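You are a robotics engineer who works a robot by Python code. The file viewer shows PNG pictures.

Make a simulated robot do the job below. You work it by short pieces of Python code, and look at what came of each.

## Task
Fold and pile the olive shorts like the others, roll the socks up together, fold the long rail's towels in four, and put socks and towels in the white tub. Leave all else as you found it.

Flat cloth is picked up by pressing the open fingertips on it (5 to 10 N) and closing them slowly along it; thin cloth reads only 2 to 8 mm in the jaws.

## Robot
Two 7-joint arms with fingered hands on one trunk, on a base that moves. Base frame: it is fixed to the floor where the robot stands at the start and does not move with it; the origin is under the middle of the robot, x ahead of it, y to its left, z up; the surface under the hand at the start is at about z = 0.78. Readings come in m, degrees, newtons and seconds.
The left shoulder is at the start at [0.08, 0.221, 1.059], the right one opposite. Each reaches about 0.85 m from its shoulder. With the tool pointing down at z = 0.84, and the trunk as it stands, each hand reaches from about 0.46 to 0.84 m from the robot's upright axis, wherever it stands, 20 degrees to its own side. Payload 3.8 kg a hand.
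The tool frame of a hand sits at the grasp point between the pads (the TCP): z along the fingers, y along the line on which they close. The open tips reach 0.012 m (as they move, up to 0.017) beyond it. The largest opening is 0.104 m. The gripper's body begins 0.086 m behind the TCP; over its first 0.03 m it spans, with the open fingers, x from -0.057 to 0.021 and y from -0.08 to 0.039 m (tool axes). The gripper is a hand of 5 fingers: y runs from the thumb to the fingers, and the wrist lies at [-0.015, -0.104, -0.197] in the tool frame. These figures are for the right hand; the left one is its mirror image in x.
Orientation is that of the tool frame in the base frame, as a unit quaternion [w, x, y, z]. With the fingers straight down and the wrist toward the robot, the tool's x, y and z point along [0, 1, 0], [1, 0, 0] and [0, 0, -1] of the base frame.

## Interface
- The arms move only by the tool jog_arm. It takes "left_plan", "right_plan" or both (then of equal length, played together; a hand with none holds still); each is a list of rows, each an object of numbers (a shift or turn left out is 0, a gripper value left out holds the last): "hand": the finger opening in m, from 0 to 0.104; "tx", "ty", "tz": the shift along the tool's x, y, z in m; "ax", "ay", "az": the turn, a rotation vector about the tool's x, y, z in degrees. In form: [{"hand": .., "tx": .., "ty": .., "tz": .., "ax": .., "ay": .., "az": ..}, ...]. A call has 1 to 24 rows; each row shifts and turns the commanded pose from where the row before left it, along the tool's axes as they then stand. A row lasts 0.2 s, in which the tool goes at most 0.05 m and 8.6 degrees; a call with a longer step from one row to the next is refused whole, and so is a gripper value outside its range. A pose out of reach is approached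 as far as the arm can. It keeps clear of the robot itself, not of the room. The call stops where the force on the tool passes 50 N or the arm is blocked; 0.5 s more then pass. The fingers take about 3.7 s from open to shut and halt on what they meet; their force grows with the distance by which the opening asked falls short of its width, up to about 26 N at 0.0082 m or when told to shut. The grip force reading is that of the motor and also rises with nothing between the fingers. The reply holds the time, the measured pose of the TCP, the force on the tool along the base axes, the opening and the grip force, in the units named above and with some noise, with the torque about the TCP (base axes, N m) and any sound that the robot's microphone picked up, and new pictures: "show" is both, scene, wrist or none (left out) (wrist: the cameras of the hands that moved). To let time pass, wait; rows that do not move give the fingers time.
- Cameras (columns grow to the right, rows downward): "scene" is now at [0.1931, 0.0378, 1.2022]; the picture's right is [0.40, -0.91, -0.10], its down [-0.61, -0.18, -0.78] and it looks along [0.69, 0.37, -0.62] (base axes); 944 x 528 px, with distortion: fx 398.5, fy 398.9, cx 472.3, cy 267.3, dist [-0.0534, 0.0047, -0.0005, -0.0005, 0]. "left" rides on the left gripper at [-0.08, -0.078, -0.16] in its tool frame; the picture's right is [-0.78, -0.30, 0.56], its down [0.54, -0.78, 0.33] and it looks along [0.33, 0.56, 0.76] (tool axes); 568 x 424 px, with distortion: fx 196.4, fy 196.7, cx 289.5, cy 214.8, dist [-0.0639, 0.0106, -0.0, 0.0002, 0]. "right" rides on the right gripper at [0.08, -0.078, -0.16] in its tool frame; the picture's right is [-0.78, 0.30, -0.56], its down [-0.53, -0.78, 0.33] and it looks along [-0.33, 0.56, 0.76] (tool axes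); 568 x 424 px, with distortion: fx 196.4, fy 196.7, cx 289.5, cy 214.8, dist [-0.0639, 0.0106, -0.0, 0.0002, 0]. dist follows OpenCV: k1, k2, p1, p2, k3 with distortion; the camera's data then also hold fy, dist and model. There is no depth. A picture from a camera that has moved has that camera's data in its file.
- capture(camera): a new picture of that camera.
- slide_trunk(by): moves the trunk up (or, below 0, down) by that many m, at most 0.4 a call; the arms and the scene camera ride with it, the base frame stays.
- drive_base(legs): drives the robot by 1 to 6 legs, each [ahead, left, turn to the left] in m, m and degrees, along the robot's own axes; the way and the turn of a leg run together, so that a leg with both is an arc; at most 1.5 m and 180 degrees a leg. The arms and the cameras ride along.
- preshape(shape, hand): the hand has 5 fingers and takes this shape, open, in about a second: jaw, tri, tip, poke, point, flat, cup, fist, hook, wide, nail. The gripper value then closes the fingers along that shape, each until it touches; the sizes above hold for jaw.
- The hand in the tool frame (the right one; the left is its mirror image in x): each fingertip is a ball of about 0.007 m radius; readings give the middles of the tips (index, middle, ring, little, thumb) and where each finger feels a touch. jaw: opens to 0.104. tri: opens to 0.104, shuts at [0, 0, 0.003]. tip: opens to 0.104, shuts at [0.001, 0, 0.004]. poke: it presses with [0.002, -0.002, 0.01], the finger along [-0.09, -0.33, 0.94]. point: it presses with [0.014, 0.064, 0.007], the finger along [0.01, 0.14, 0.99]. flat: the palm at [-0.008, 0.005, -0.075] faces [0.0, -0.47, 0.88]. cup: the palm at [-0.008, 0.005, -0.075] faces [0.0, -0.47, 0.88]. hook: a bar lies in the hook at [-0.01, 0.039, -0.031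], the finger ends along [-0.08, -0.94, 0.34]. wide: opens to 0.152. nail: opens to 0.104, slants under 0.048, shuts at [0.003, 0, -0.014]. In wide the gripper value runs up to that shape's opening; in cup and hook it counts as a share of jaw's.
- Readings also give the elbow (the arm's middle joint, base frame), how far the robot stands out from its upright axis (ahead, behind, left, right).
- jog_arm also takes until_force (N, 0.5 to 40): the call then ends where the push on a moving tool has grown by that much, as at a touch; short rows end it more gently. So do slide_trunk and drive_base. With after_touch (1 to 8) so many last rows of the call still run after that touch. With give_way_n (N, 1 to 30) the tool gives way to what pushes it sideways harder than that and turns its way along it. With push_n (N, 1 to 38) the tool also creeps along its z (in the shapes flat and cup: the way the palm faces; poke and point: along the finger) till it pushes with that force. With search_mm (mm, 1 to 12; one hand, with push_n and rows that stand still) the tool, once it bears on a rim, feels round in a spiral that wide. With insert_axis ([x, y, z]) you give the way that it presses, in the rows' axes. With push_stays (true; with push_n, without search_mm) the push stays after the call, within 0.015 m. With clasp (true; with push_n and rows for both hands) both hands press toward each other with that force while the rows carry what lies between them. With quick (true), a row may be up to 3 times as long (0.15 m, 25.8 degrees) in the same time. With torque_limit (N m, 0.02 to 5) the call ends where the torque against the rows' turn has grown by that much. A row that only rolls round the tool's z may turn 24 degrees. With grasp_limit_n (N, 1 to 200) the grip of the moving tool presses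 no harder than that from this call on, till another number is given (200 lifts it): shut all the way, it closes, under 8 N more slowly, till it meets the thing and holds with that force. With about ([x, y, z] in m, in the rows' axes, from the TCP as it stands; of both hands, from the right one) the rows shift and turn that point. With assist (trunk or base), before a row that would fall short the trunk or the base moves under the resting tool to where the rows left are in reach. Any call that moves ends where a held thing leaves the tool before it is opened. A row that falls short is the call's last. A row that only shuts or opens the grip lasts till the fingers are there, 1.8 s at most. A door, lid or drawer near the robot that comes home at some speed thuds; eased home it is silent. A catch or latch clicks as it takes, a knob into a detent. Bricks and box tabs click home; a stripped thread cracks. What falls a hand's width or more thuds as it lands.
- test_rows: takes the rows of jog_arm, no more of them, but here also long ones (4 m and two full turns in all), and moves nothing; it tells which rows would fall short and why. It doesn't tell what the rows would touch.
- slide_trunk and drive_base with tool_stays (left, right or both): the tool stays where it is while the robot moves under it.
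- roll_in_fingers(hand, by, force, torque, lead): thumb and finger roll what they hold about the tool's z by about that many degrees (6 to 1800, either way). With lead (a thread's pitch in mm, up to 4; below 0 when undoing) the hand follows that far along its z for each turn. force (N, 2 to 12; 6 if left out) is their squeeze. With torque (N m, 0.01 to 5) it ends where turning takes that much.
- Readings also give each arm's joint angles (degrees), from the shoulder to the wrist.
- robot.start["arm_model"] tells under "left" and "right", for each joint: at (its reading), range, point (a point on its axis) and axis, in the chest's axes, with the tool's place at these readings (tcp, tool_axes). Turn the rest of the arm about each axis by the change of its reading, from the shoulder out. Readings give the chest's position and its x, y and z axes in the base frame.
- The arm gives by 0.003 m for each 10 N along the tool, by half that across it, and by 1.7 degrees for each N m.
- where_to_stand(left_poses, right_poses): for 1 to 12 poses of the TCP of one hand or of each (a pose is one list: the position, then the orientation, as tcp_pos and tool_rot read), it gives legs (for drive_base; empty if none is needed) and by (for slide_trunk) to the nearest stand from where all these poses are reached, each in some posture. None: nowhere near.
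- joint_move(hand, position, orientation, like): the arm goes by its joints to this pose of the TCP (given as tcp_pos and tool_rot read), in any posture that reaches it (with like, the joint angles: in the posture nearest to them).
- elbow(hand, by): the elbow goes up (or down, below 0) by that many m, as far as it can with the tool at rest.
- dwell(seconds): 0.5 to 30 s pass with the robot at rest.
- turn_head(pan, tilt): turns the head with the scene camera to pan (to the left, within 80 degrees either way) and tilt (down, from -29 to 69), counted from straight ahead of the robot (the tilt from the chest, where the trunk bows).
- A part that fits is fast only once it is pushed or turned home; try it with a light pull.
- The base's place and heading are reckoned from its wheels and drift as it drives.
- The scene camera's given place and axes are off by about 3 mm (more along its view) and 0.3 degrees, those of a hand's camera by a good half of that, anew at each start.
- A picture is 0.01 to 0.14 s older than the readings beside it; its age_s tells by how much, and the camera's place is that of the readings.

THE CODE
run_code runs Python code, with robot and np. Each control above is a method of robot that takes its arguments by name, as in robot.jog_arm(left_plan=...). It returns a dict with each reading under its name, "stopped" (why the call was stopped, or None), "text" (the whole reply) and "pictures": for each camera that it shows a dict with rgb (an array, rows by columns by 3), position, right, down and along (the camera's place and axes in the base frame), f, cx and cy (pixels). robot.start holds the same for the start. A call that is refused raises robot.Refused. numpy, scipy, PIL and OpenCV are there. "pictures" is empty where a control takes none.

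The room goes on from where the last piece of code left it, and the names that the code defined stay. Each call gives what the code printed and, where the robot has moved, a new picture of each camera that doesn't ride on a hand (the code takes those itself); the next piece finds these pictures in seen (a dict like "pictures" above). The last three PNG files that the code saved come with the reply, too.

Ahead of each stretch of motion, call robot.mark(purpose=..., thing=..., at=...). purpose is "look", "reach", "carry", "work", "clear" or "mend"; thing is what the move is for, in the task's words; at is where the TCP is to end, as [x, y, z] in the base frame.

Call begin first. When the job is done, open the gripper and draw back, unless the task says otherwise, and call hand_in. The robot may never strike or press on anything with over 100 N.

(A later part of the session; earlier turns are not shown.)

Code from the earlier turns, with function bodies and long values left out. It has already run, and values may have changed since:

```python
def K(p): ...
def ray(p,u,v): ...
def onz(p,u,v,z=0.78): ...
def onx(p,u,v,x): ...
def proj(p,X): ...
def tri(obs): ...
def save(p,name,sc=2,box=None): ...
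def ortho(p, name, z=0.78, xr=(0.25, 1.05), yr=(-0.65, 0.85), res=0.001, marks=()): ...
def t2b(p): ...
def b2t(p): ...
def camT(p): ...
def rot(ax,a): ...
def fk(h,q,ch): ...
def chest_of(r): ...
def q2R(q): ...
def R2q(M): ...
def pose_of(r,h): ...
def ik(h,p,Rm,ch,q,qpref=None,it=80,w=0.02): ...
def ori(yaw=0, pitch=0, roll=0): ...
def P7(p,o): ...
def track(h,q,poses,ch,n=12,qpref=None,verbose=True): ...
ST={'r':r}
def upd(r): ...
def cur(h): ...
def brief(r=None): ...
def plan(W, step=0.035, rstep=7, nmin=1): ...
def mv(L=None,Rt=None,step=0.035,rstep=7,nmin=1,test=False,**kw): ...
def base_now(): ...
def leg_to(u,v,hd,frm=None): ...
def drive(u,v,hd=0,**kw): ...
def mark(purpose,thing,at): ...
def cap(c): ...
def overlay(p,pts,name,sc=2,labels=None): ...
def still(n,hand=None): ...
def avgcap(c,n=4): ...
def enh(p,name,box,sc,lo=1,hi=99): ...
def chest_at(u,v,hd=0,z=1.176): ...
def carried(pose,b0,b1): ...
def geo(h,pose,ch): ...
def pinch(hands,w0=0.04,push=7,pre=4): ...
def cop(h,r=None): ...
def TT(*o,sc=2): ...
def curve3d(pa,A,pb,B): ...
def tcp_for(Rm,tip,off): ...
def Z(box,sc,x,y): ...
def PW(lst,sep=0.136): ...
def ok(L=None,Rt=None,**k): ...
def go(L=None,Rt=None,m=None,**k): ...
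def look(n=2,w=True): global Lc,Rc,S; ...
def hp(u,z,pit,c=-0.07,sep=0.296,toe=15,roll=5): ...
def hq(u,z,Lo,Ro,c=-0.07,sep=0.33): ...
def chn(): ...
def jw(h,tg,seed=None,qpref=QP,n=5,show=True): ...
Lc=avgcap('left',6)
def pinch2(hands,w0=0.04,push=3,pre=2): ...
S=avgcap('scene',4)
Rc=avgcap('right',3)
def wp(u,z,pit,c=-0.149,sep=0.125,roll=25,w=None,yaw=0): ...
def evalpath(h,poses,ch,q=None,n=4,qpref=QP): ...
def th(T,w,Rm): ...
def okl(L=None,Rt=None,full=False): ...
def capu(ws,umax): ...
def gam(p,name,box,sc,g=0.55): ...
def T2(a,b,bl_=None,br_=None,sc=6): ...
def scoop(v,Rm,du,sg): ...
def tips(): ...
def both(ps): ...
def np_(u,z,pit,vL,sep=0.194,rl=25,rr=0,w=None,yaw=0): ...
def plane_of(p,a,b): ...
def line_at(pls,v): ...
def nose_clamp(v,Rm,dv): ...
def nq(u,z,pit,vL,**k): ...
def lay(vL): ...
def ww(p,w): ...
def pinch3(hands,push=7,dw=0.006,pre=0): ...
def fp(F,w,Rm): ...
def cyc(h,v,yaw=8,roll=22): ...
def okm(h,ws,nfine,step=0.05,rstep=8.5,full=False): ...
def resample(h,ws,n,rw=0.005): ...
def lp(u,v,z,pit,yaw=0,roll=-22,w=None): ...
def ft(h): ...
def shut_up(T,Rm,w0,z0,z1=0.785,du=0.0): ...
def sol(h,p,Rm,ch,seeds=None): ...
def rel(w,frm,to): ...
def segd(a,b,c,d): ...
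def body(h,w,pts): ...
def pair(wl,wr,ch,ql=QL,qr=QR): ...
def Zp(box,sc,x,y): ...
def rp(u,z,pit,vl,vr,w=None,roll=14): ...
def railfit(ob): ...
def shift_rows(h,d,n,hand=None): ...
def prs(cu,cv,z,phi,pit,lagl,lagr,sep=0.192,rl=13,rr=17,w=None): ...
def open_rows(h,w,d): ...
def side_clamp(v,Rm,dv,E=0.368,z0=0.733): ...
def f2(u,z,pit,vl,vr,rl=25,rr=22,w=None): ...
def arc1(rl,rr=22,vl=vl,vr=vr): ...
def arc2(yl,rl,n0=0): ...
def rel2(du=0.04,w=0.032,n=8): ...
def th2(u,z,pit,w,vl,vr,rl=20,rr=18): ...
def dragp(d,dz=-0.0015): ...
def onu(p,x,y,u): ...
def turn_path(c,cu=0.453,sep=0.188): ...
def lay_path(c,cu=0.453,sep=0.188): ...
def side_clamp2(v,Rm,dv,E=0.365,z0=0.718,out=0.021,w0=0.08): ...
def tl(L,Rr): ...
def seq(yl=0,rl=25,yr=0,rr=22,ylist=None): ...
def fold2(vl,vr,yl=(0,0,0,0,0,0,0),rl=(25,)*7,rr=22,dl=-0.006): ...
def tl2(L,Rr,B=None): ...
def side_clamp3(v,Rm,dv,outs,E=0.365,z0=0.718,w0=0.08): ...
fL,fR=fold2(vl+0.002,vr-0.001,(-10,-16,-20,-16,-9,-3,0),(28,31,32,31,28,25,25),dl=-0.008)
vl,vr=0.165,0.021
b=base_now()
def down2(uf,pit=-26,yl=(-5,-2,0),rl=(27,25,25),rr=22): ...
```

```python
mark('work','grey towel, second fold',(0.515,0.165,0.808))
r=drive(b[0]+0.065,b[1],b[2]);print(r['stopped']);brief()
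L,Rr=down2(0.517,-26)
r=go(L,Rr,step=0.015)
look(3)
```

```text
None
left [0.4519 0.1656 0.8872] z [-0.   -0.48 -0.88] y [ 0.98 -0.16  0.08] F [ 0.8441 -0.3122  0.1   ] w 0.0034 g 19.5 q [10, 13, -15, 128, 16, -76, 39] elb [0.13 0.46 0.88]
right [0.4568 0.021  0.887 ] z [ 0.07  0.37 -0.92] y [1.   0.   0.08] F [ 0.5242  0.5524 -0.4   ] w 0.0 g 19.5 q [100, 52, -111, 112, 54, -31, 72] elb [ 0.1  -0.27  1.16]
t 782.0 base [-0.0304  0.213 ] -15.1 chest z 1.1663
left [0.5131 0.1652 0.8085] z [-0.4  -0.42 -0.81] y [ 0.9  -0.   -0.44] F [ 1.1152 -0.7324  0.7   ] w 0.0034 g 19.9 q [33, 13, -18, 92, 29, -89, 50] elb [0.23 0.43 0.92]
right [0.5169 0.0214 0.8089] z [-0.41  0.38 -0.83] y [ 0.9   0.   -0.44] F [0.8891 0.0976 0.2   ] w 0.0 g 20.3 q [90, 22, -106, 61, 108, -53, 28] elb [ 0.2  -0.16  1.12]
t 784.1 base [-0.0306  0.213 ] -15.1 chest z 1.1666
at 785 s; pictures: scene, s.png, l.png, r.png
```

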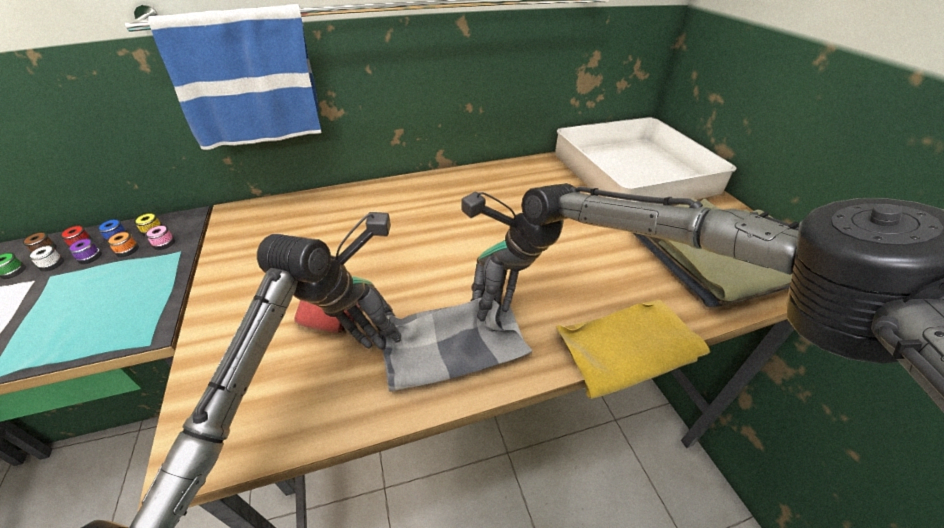

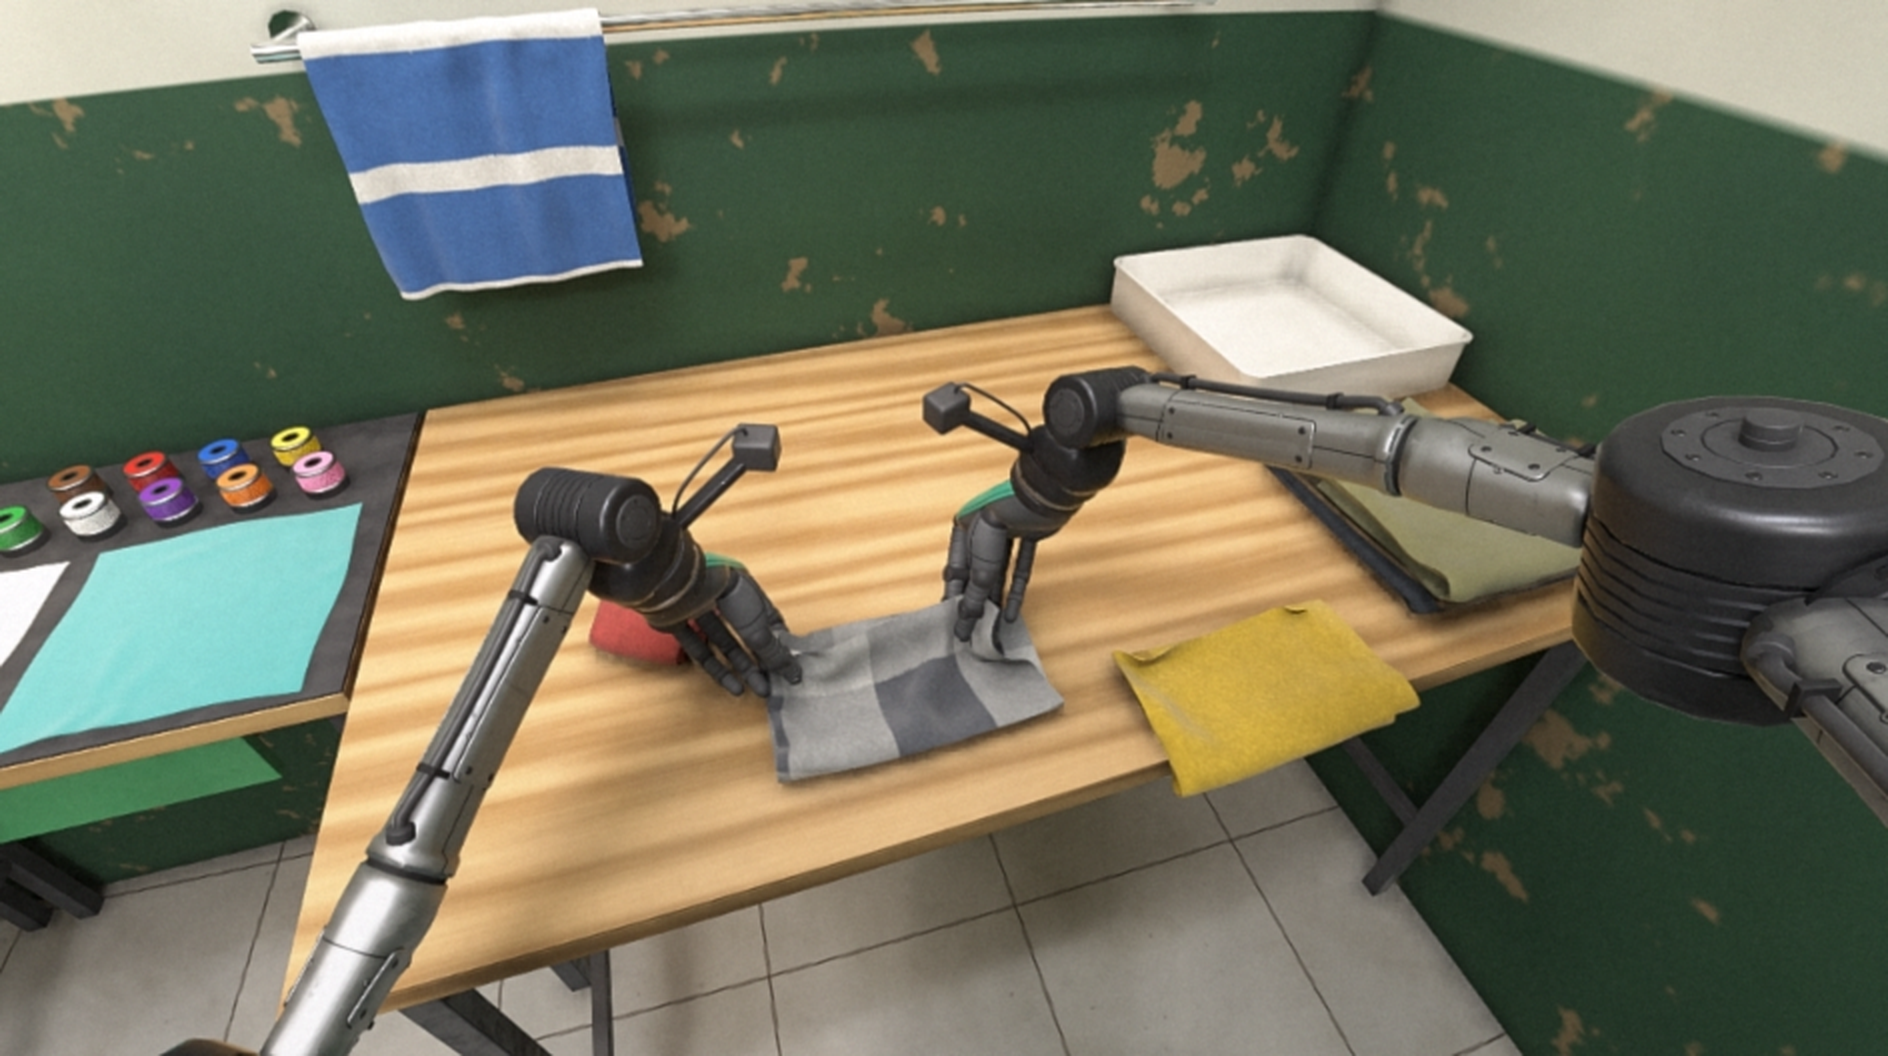

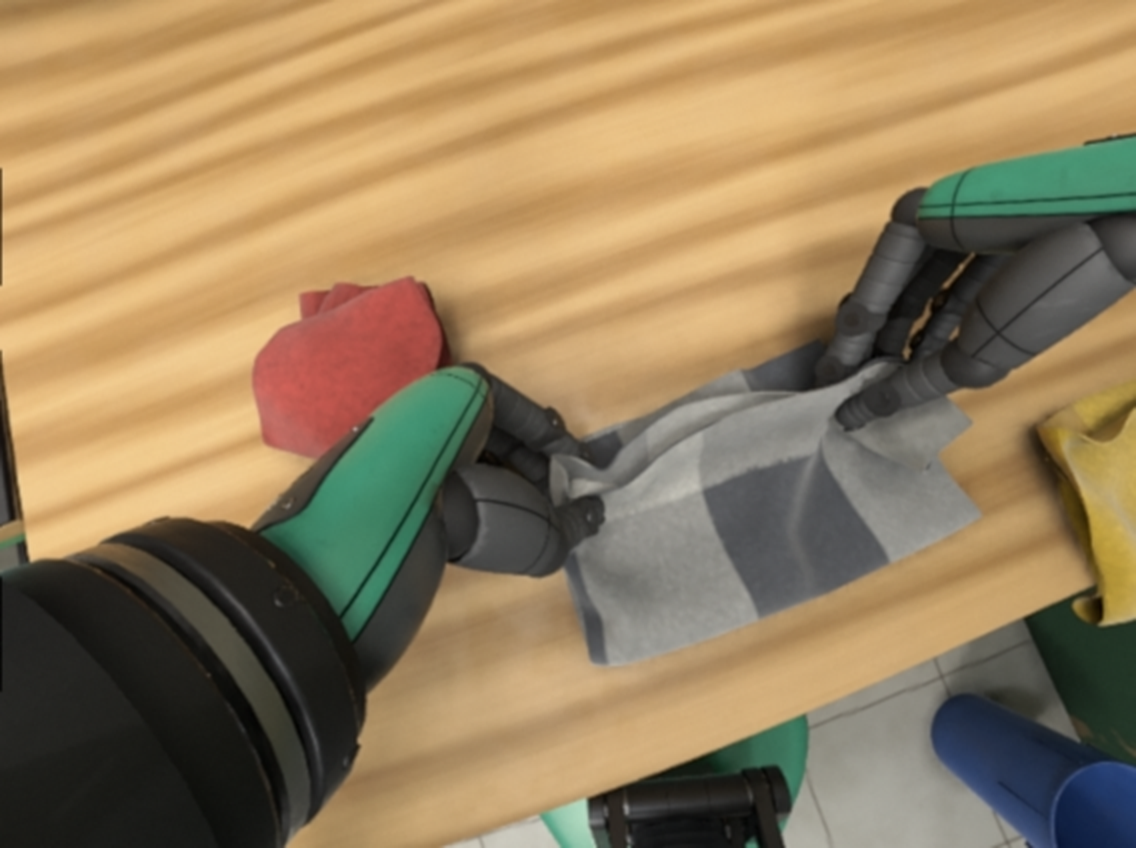

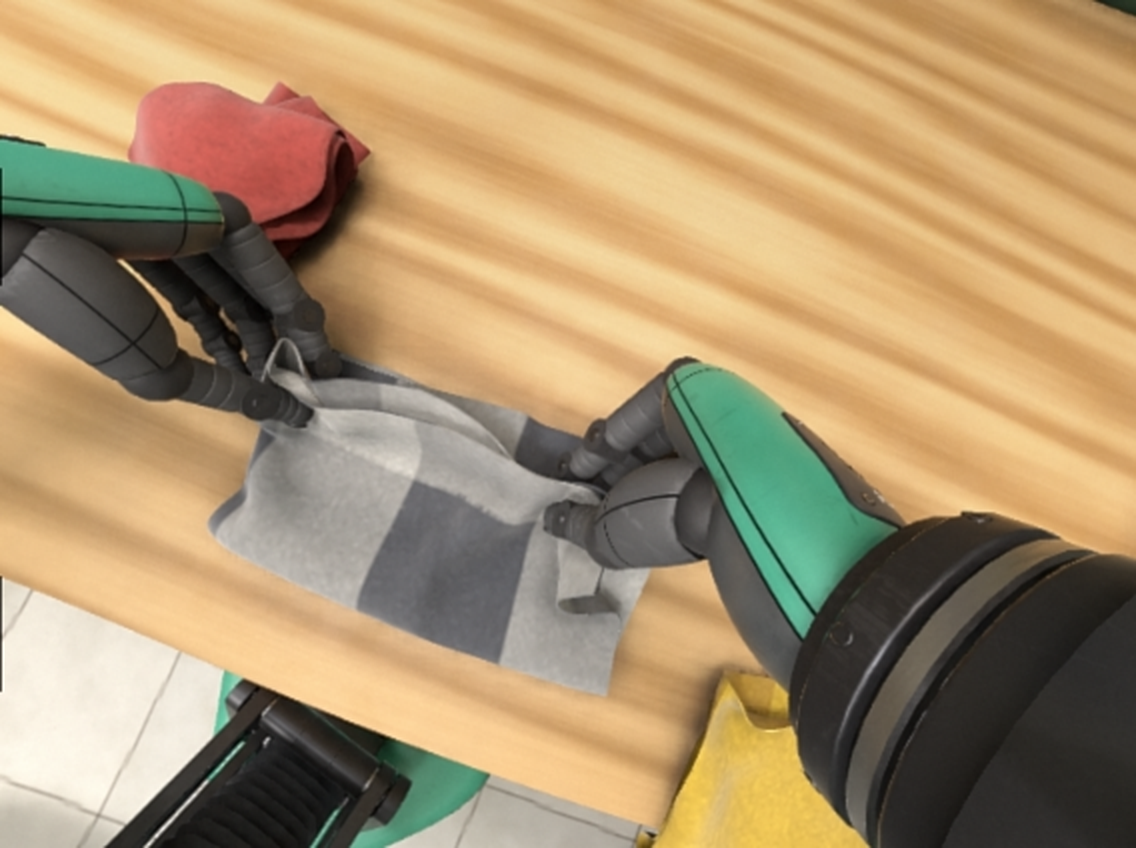

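```python
TT((Lc,592,663),(Rc,209,527),(S,780,780))
TT((Lc,981,514),(Rc,606,694),(S,1064,705))
for p,x,y in [(Rc,400,373),(Rc,528,414),(Lc,820,338),(Lc,620,425)]: print(onz(p,x/2,y/2,0.784))
L,Rr=rel2(du=0.036)
r=go(L,Rr,m=('clear','grey towel'),step=0.02)
look(3)
```

```text
[0.4329 0.1912 0.7894] [[0.5, 1.2], [1.1, -0.8], [-0.4, -0.1]]
   [ 0.4304 -0.0326  0.7911] [[-1.3, 1.5], [0.0, -0.7], [0.8, -1.0]]
[0.5451 0.1351 0.784 ]
[0.5507 0.0601 0.784 ]
[0.554  0.0044 0.784 ]
[0.5465 0.1332 0.784 ]
left [0.5363 0.1651 0.8234] z [-0.4  -0.42 -0.81] y [ 0.9  -0.   -0.44] F [ 0.952  -0.8853  0.6   ] w 0.0311 g 0.1 q [37, 12, -18, 87, 30, -90, 48] elb [0.25 0.42 0.93]
right [0.5396 0.0214 0.8239] z [-0.41  0.38 -0.83] y [ 0.9   0.   -0.44] F [0.3854 0.1773 0.7   ] w 0.0316 g 0.0 q [90, 18, -103, 52, 109, -56, 24] elb [ 0.22 -0.14  1.12]
t 787.4 base [-0.0307  0.213 ] -15.1 chest z 1.1664
at 787 s; pictures: scene, s.png, l.png, r.png
```

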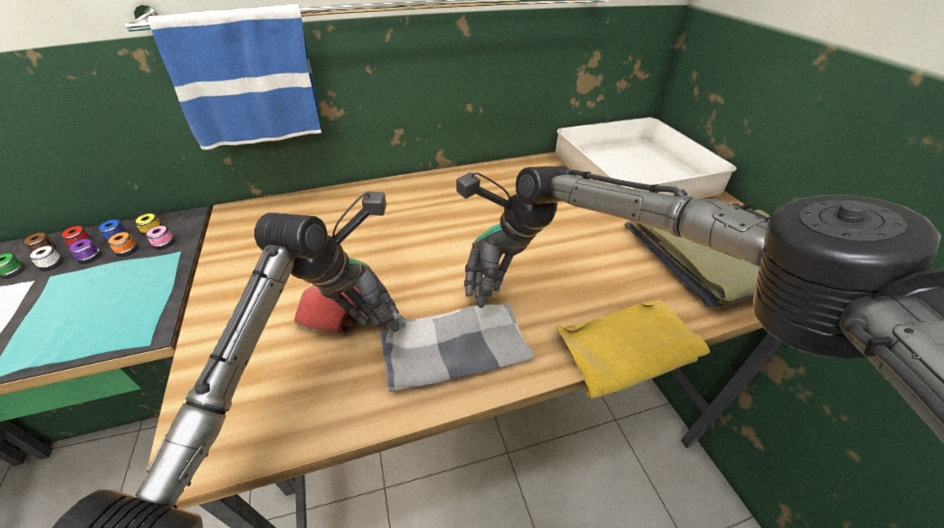

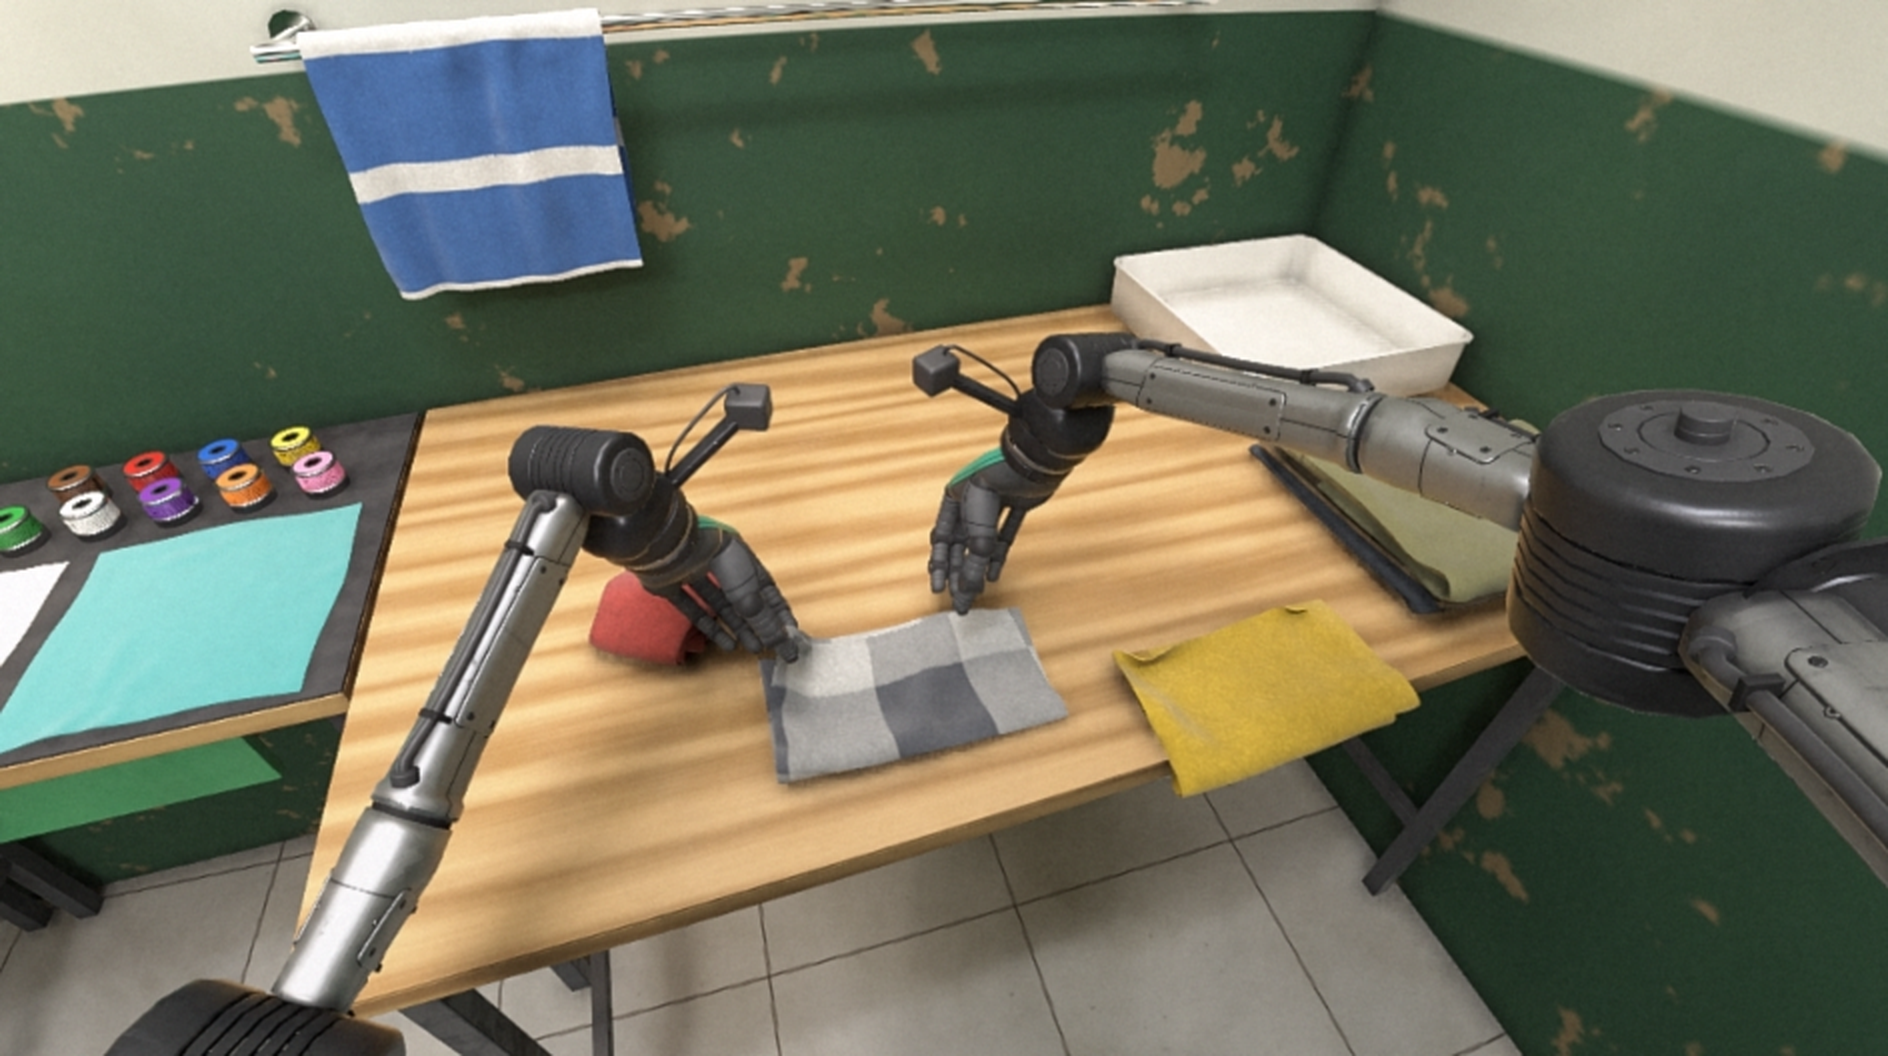

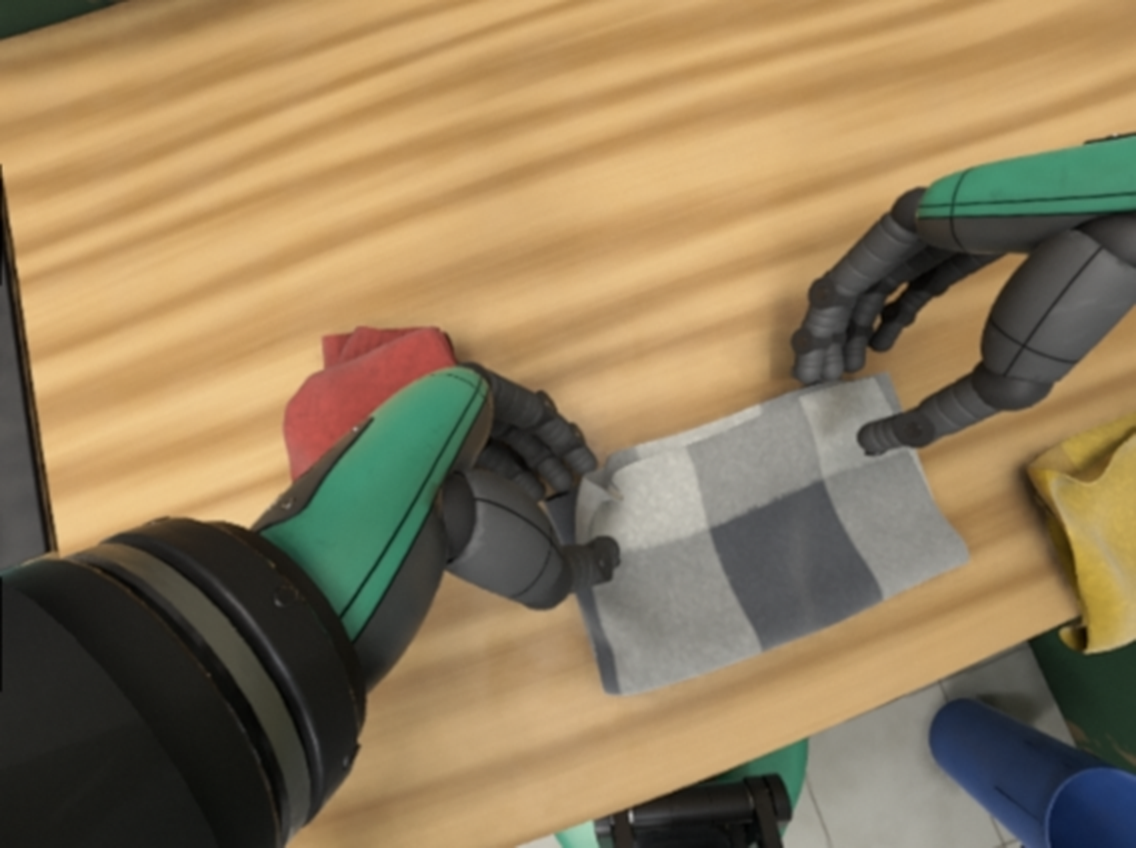

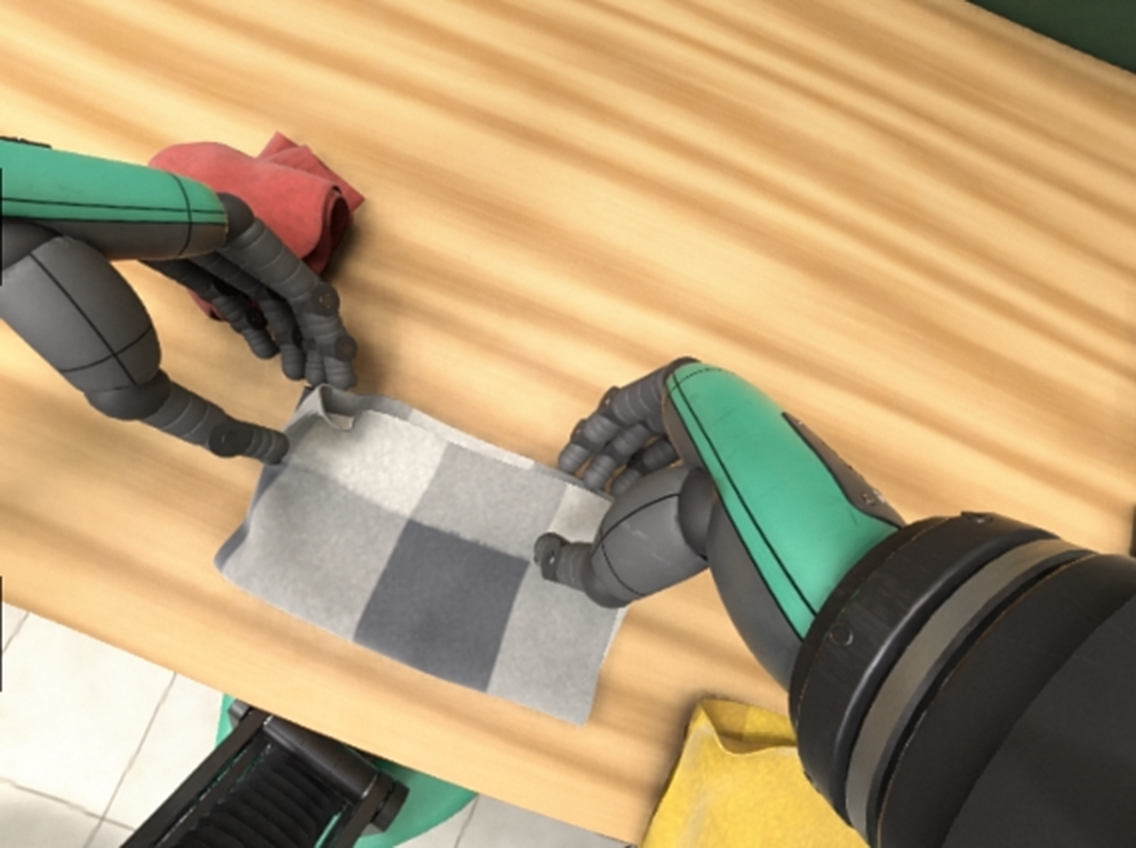

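```python
gam(Rc,'a.png',(30,320,270,424),6,0.5);gam(Lc,'b.png',(250,340,430,424),6,0.5)
b=base_now()
def inb(X): return rot([0,0,1],-np.radians(b[2]))@(X-np.array([b[0],b[1],0]))
print(inb(TT((Lc,600,826),(Rc,248,690))),inb(TT((Lc,780,780),(Rc,400,785))))
print(ST['r']['text'][-900:])
```

```text
[0.1399 0.2973 0.4828] [[-0.5, -3.9], [-2.7, 3.1]]
   [0.1259 0.0671 0.5042] [[-0.7, -1.5], [-0.7, 1.5]]
[0.1428 0.1259 0.4828] [ 0.1892 -0.1001  0.5042]
p_pos: [0.4986, 0.2073, 0.8239]
right_tool_rot: [-0.28, 0.58, 0.761, -0.074]
right_force: [0.3, 0.3, 0.7]
right_wrist_torque: [-0.1, 0.05, 0.03]
right_grip_width: 0.0316
right_grasp_force: 0.0
right_shape: jaw
right_fingertips: [[0.0057, 0.0231, 0.0047], [-0.0115, 0.0234, 0.004], [-0.028, 0.0243, -0.0004], [-0.0422, 0.0265, -0.0118], [0.0002, -0.0236, 0.0028]]
right_joint angles: [90.0, 17.9, -103.2, 51.8, 109.1, -56.4, 24.2]
right_elbow: [0.2508, -0.058, 1.119]
left joints allow a turn about the tool's z of: [110.0, -80.0]
right joints allow a turn about the tool's z of: [50.0, -40.0]
trunk travel left (down, up): [-0.239, 0.218]
robot x, y, heading: [-0.1027, 0.1891, 5.2]
stands out: [0.68, 0.37, 0.34, 0.36]
chest position: [-0.0965, 0.1945, 1.1664]
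chest axes: [[0.9879, 0.0909, -0.1255], [-0.0917, 0.9958, -0.0001], [0.1249, 0.0116, 0.9921]]
head pan, tilt: [-3.1, 34.9]
stops so far: 2
at 787 s; pictures: a.png, b.png
```

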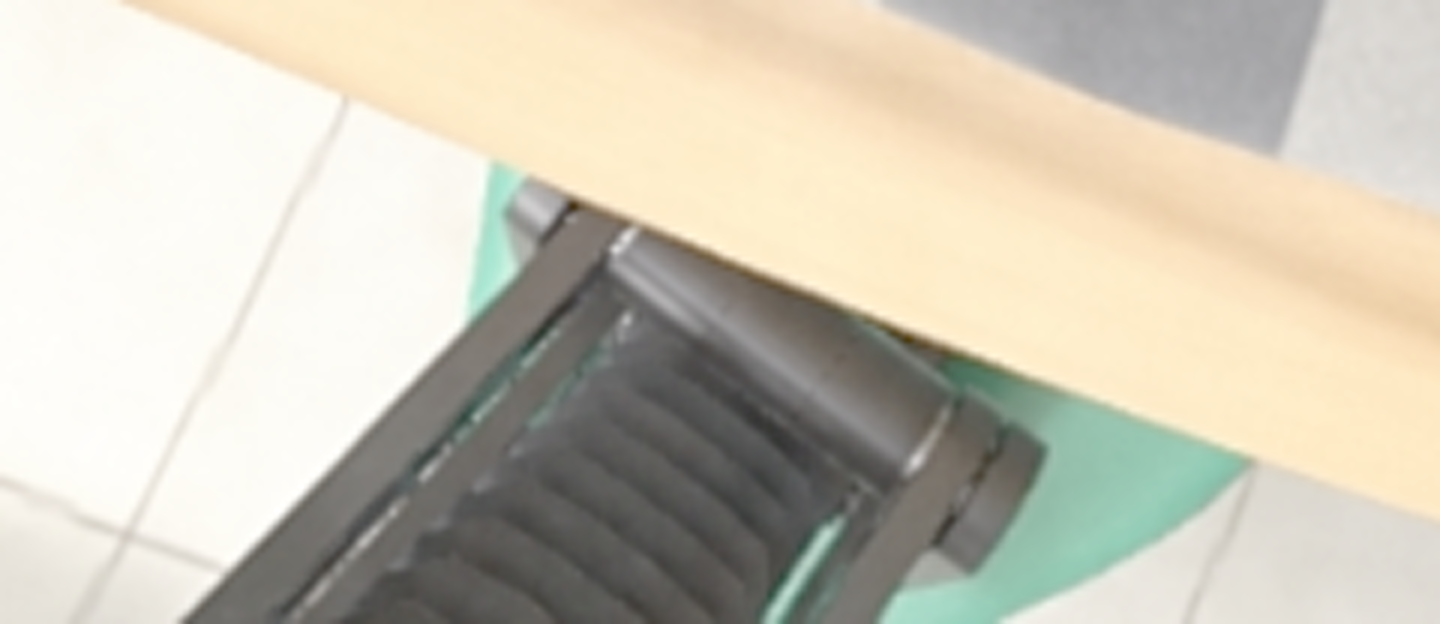

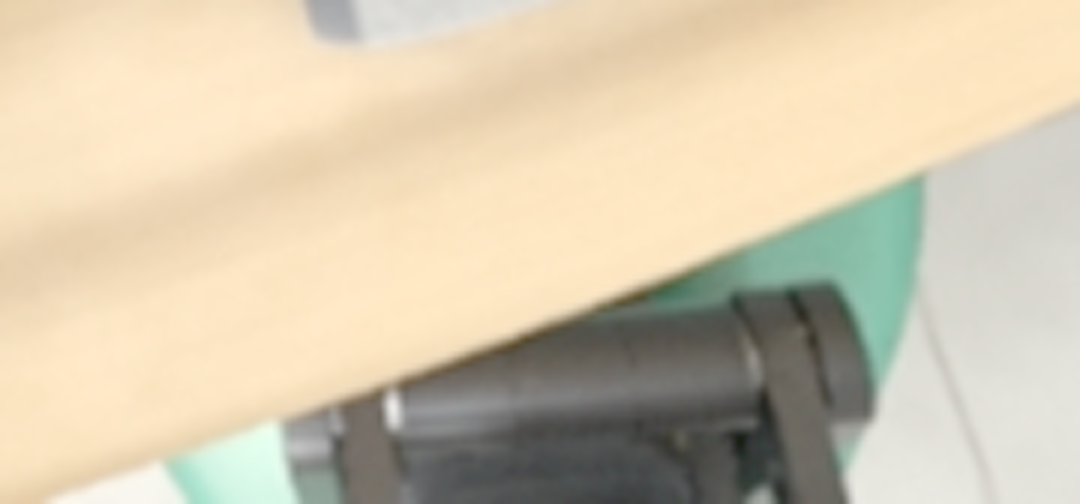

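```python
L,Rr=both([th2(0.508,0.829,-6,0.032,0.168,0.022,23,20),th2(0.497,0.812,14,0.028,0.172,0.022),th2(0.507,0.802,22,0.026,0.173,0.022),th2(0.531,0.800,27,0.026,0.174,0.022)])
r=go(L,Rr,m=('work','grey towel, smooth the corner'),step=0.012,rstep=5)
r=upd(robot.jog_arm(left_plan=shift_rows('left',(0.002,0,-0.013),7),right_plan=shift_rows('right',(0.002,0,-0.018),7),until_force=3))
print(r['stopped']);brief();look(2)
```

```text
left [0.5481 0.175  0.8122] z [ 0.42 -0.34 -0.84] y [ 0.89 -0.    0.45] F [0.3264 0.3058 0.    ] w 0.026 g 0.1 q [12, 19, -27, 108, -19, -46, 61] elb [0.14 0.49 0.88]
right [0.5489 0.0207 0.8125] z [ 0.43  0.3  -0.85] y [0.89 0.   0.45] F [ 0.257   0.1182 -0.2   ] w 0.026 g 0.0 q [68, 41, -90, 91, -4, -22, 96] elb [ 0.12 -0.22  1.04]
t 790.6 base [-0.0306  0.213 ] -15.1 chest z 1.166
STOPPED: stopped in row 7 (right hand): the force on the tool changed by as much as was asked; the commanded pose now lies on the row's line, as far along as the tool got
stopped in row 7 (right hand): the force on the tool changed by as much as was asked; the commanded pose now lies on the row's line, as far along as the tool got
left [0.5489 0.1745 0.804 ] z [ 0.42 -0.34 -0.84] y [ 0.89 -0.    0.45] F [0.7015 0.167  0.7   ] w 0.0272 g 0.1 q [12, 18, -27, 106, -20, -44, 61] elb [0.14 0.48 0.88]
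right [0.5497 0.0204 0.8022] z [ 0.43  0.3  -0.85] y [0.89 0.   0.45] F [0.2673 0.4343 0.7   ] w 0.026 g 0.0 q [66, 40, -88, 89, -6, -21, 97] elb [ 0.11 -0.22  1.03]
t 792.4 base [-0.0306  0.213 ] -15.1 chest z 1.166
at 792 s; pictures: scene, s.png, l.png, r.png
```

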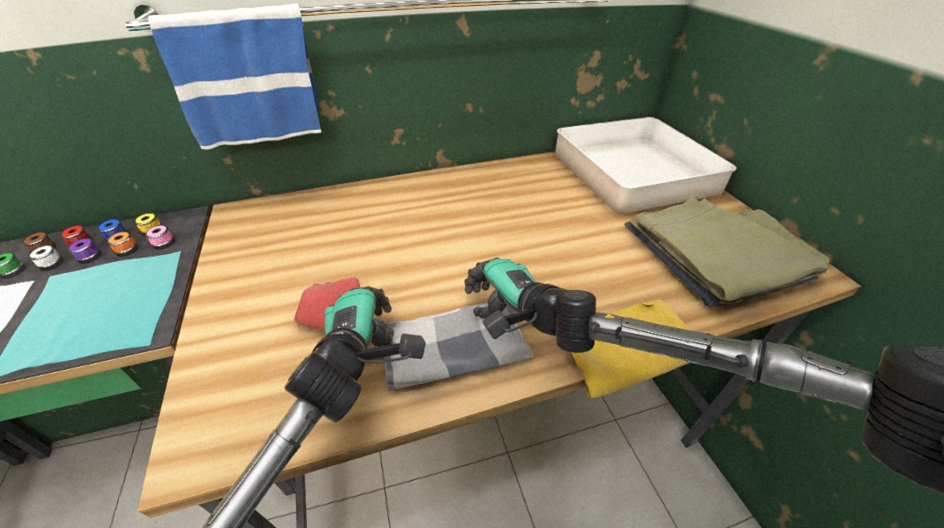

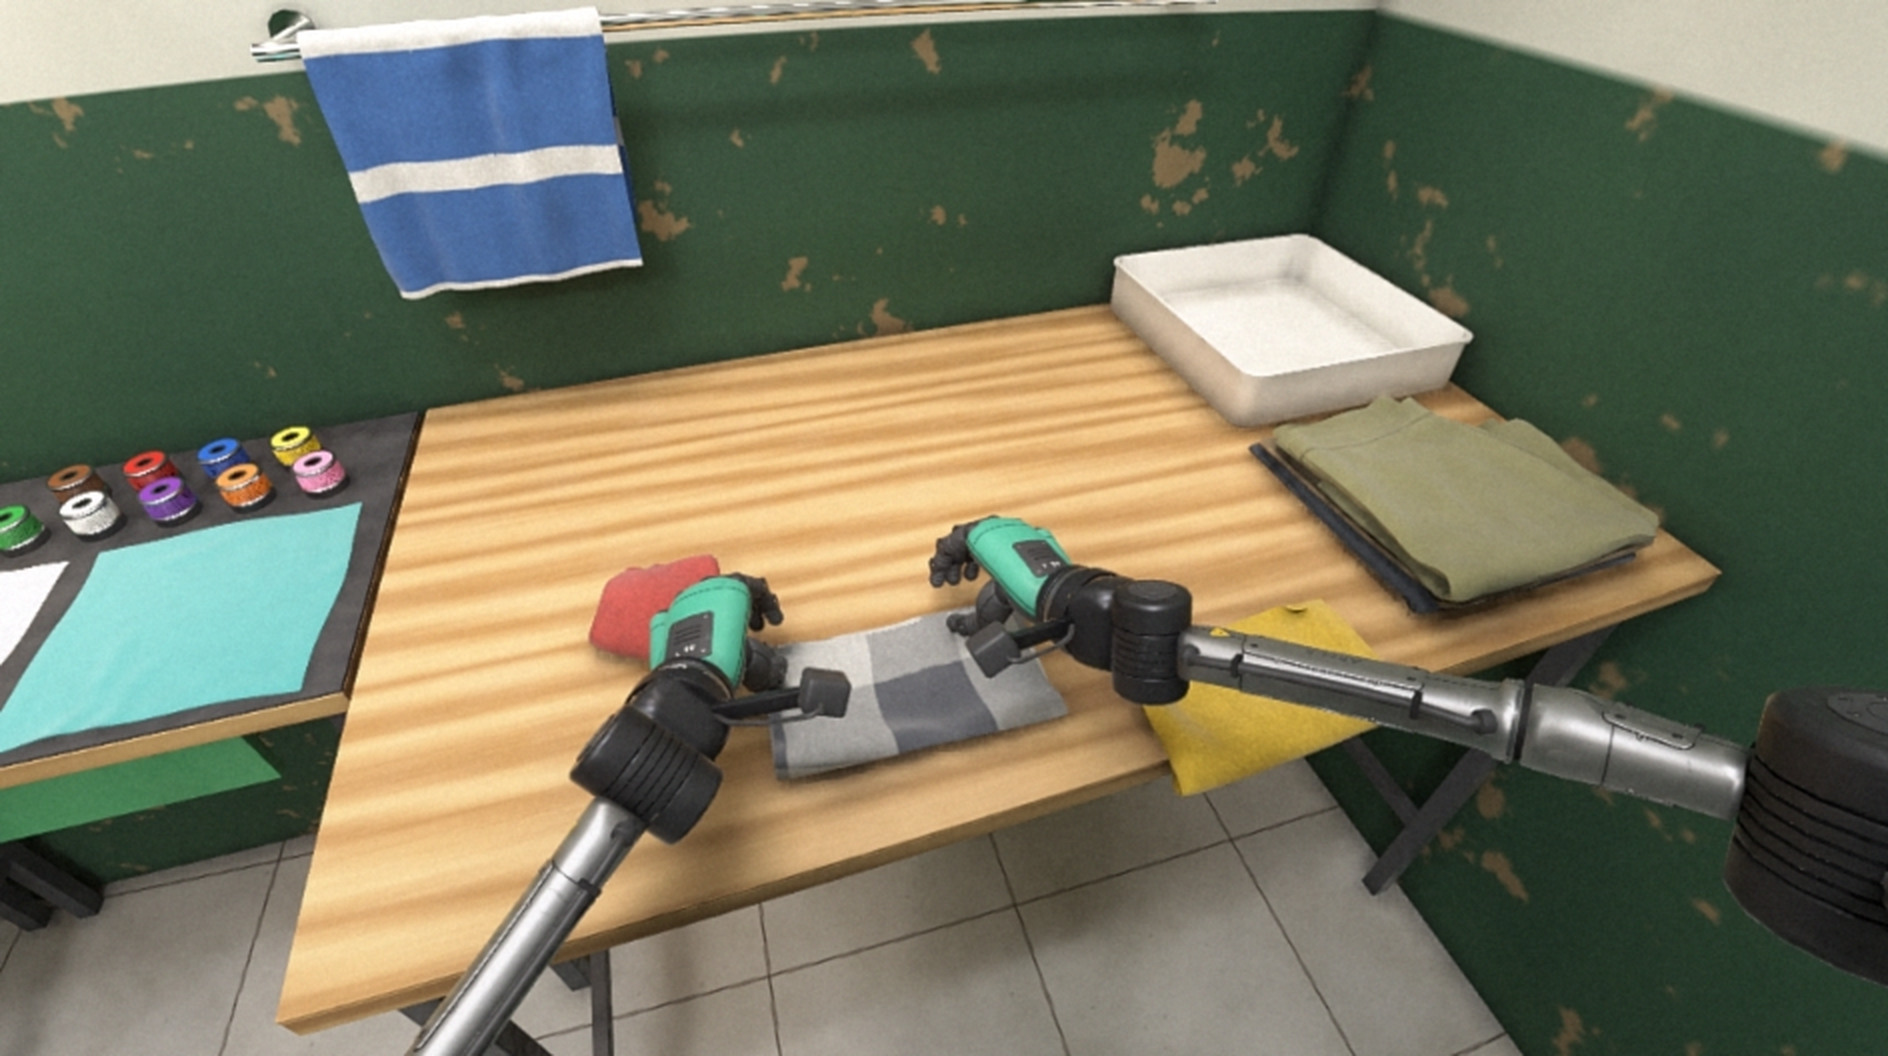

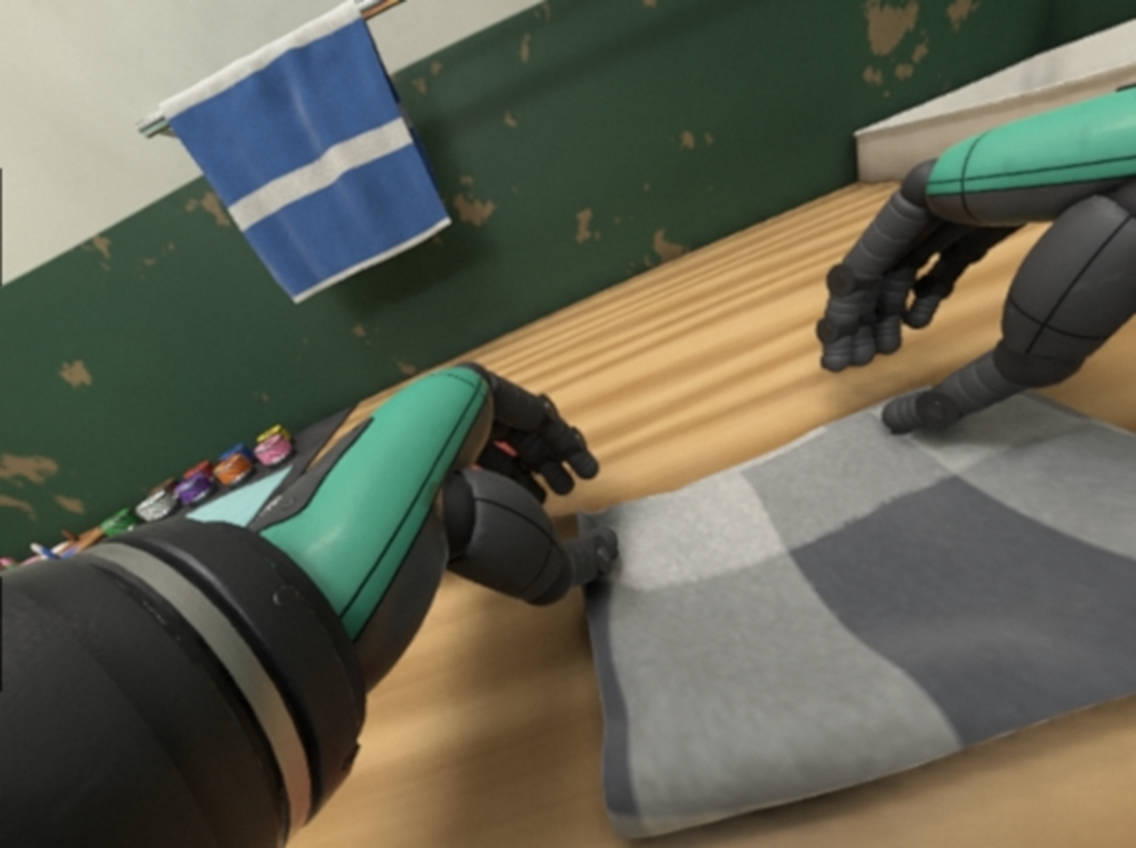

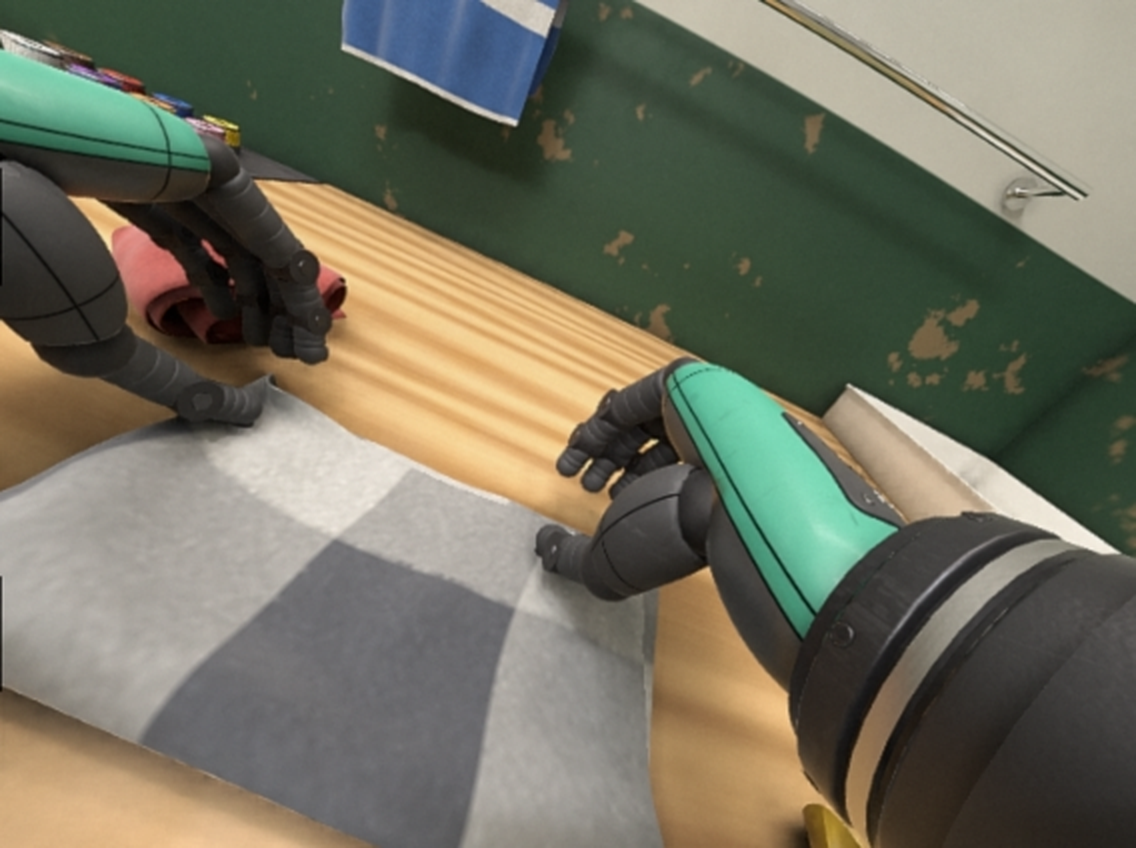

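```python
e=[onz(S,x/2,y/2,0.778) for x,y in [(277,1022),(800,873),(1160,763)]];print(e)
n=[onz(S,x/2,y/2,0.785) for x,y in [(782,780),(1067,714)]];print(n)
pl,Rl=cur('left');pr,Rq=cur('right')
L=[(pl+np.array([-0.003,0,-0.002]),Rl),(pl+np.array([-0.090,-0.01,-0.0025]),Rl)];Rr=[(pr+np.array([-0.003,0,-0.0013]),Rq),(pr+np.array([-0.086,-0.01,-0.0013]),Rq)]
r=go(L,Rr,m=('carry','grey towel'),step=0.008)
look(3)
```

```text
[array([0.3632, 0.5116, 0.778 ]), array([0.365 , 0.1902, 0.778 ]), array([ 0.3654, -0.0826,  0.778 ])]
[array([0.4341, 0.1895, 0.785 ]), array([ 0.4236, -0.0315,  0.785 ])]
left [0.4596 0.1647 0.8035] z [ 0.43 -0.34 -0.84] y [ 0.89 -0.    0.45] F [1.7988 0.8273 4.1   ] w 0.0266 g 0.1 q [-3, 16, -29, 119, -32, -47, 64] elb [0.07 0.49 0.88]
right [0.465  0.0117 0.8024] z [ 0.43  0.3  -0.85] y [0.89 0.   0.46] F [1.3439 0.4625 4.1   ] w 0.0272 g 0.1 q [56, 53, -84, 108, -15, -27, 100] elb [ 0.05 -0.26  1.03]
t 795.2 base [-0.0307  0.213 ] -15.1 chest z 1.1661
at 795 s; pictures: scene, s.png, l.png, r.png
```

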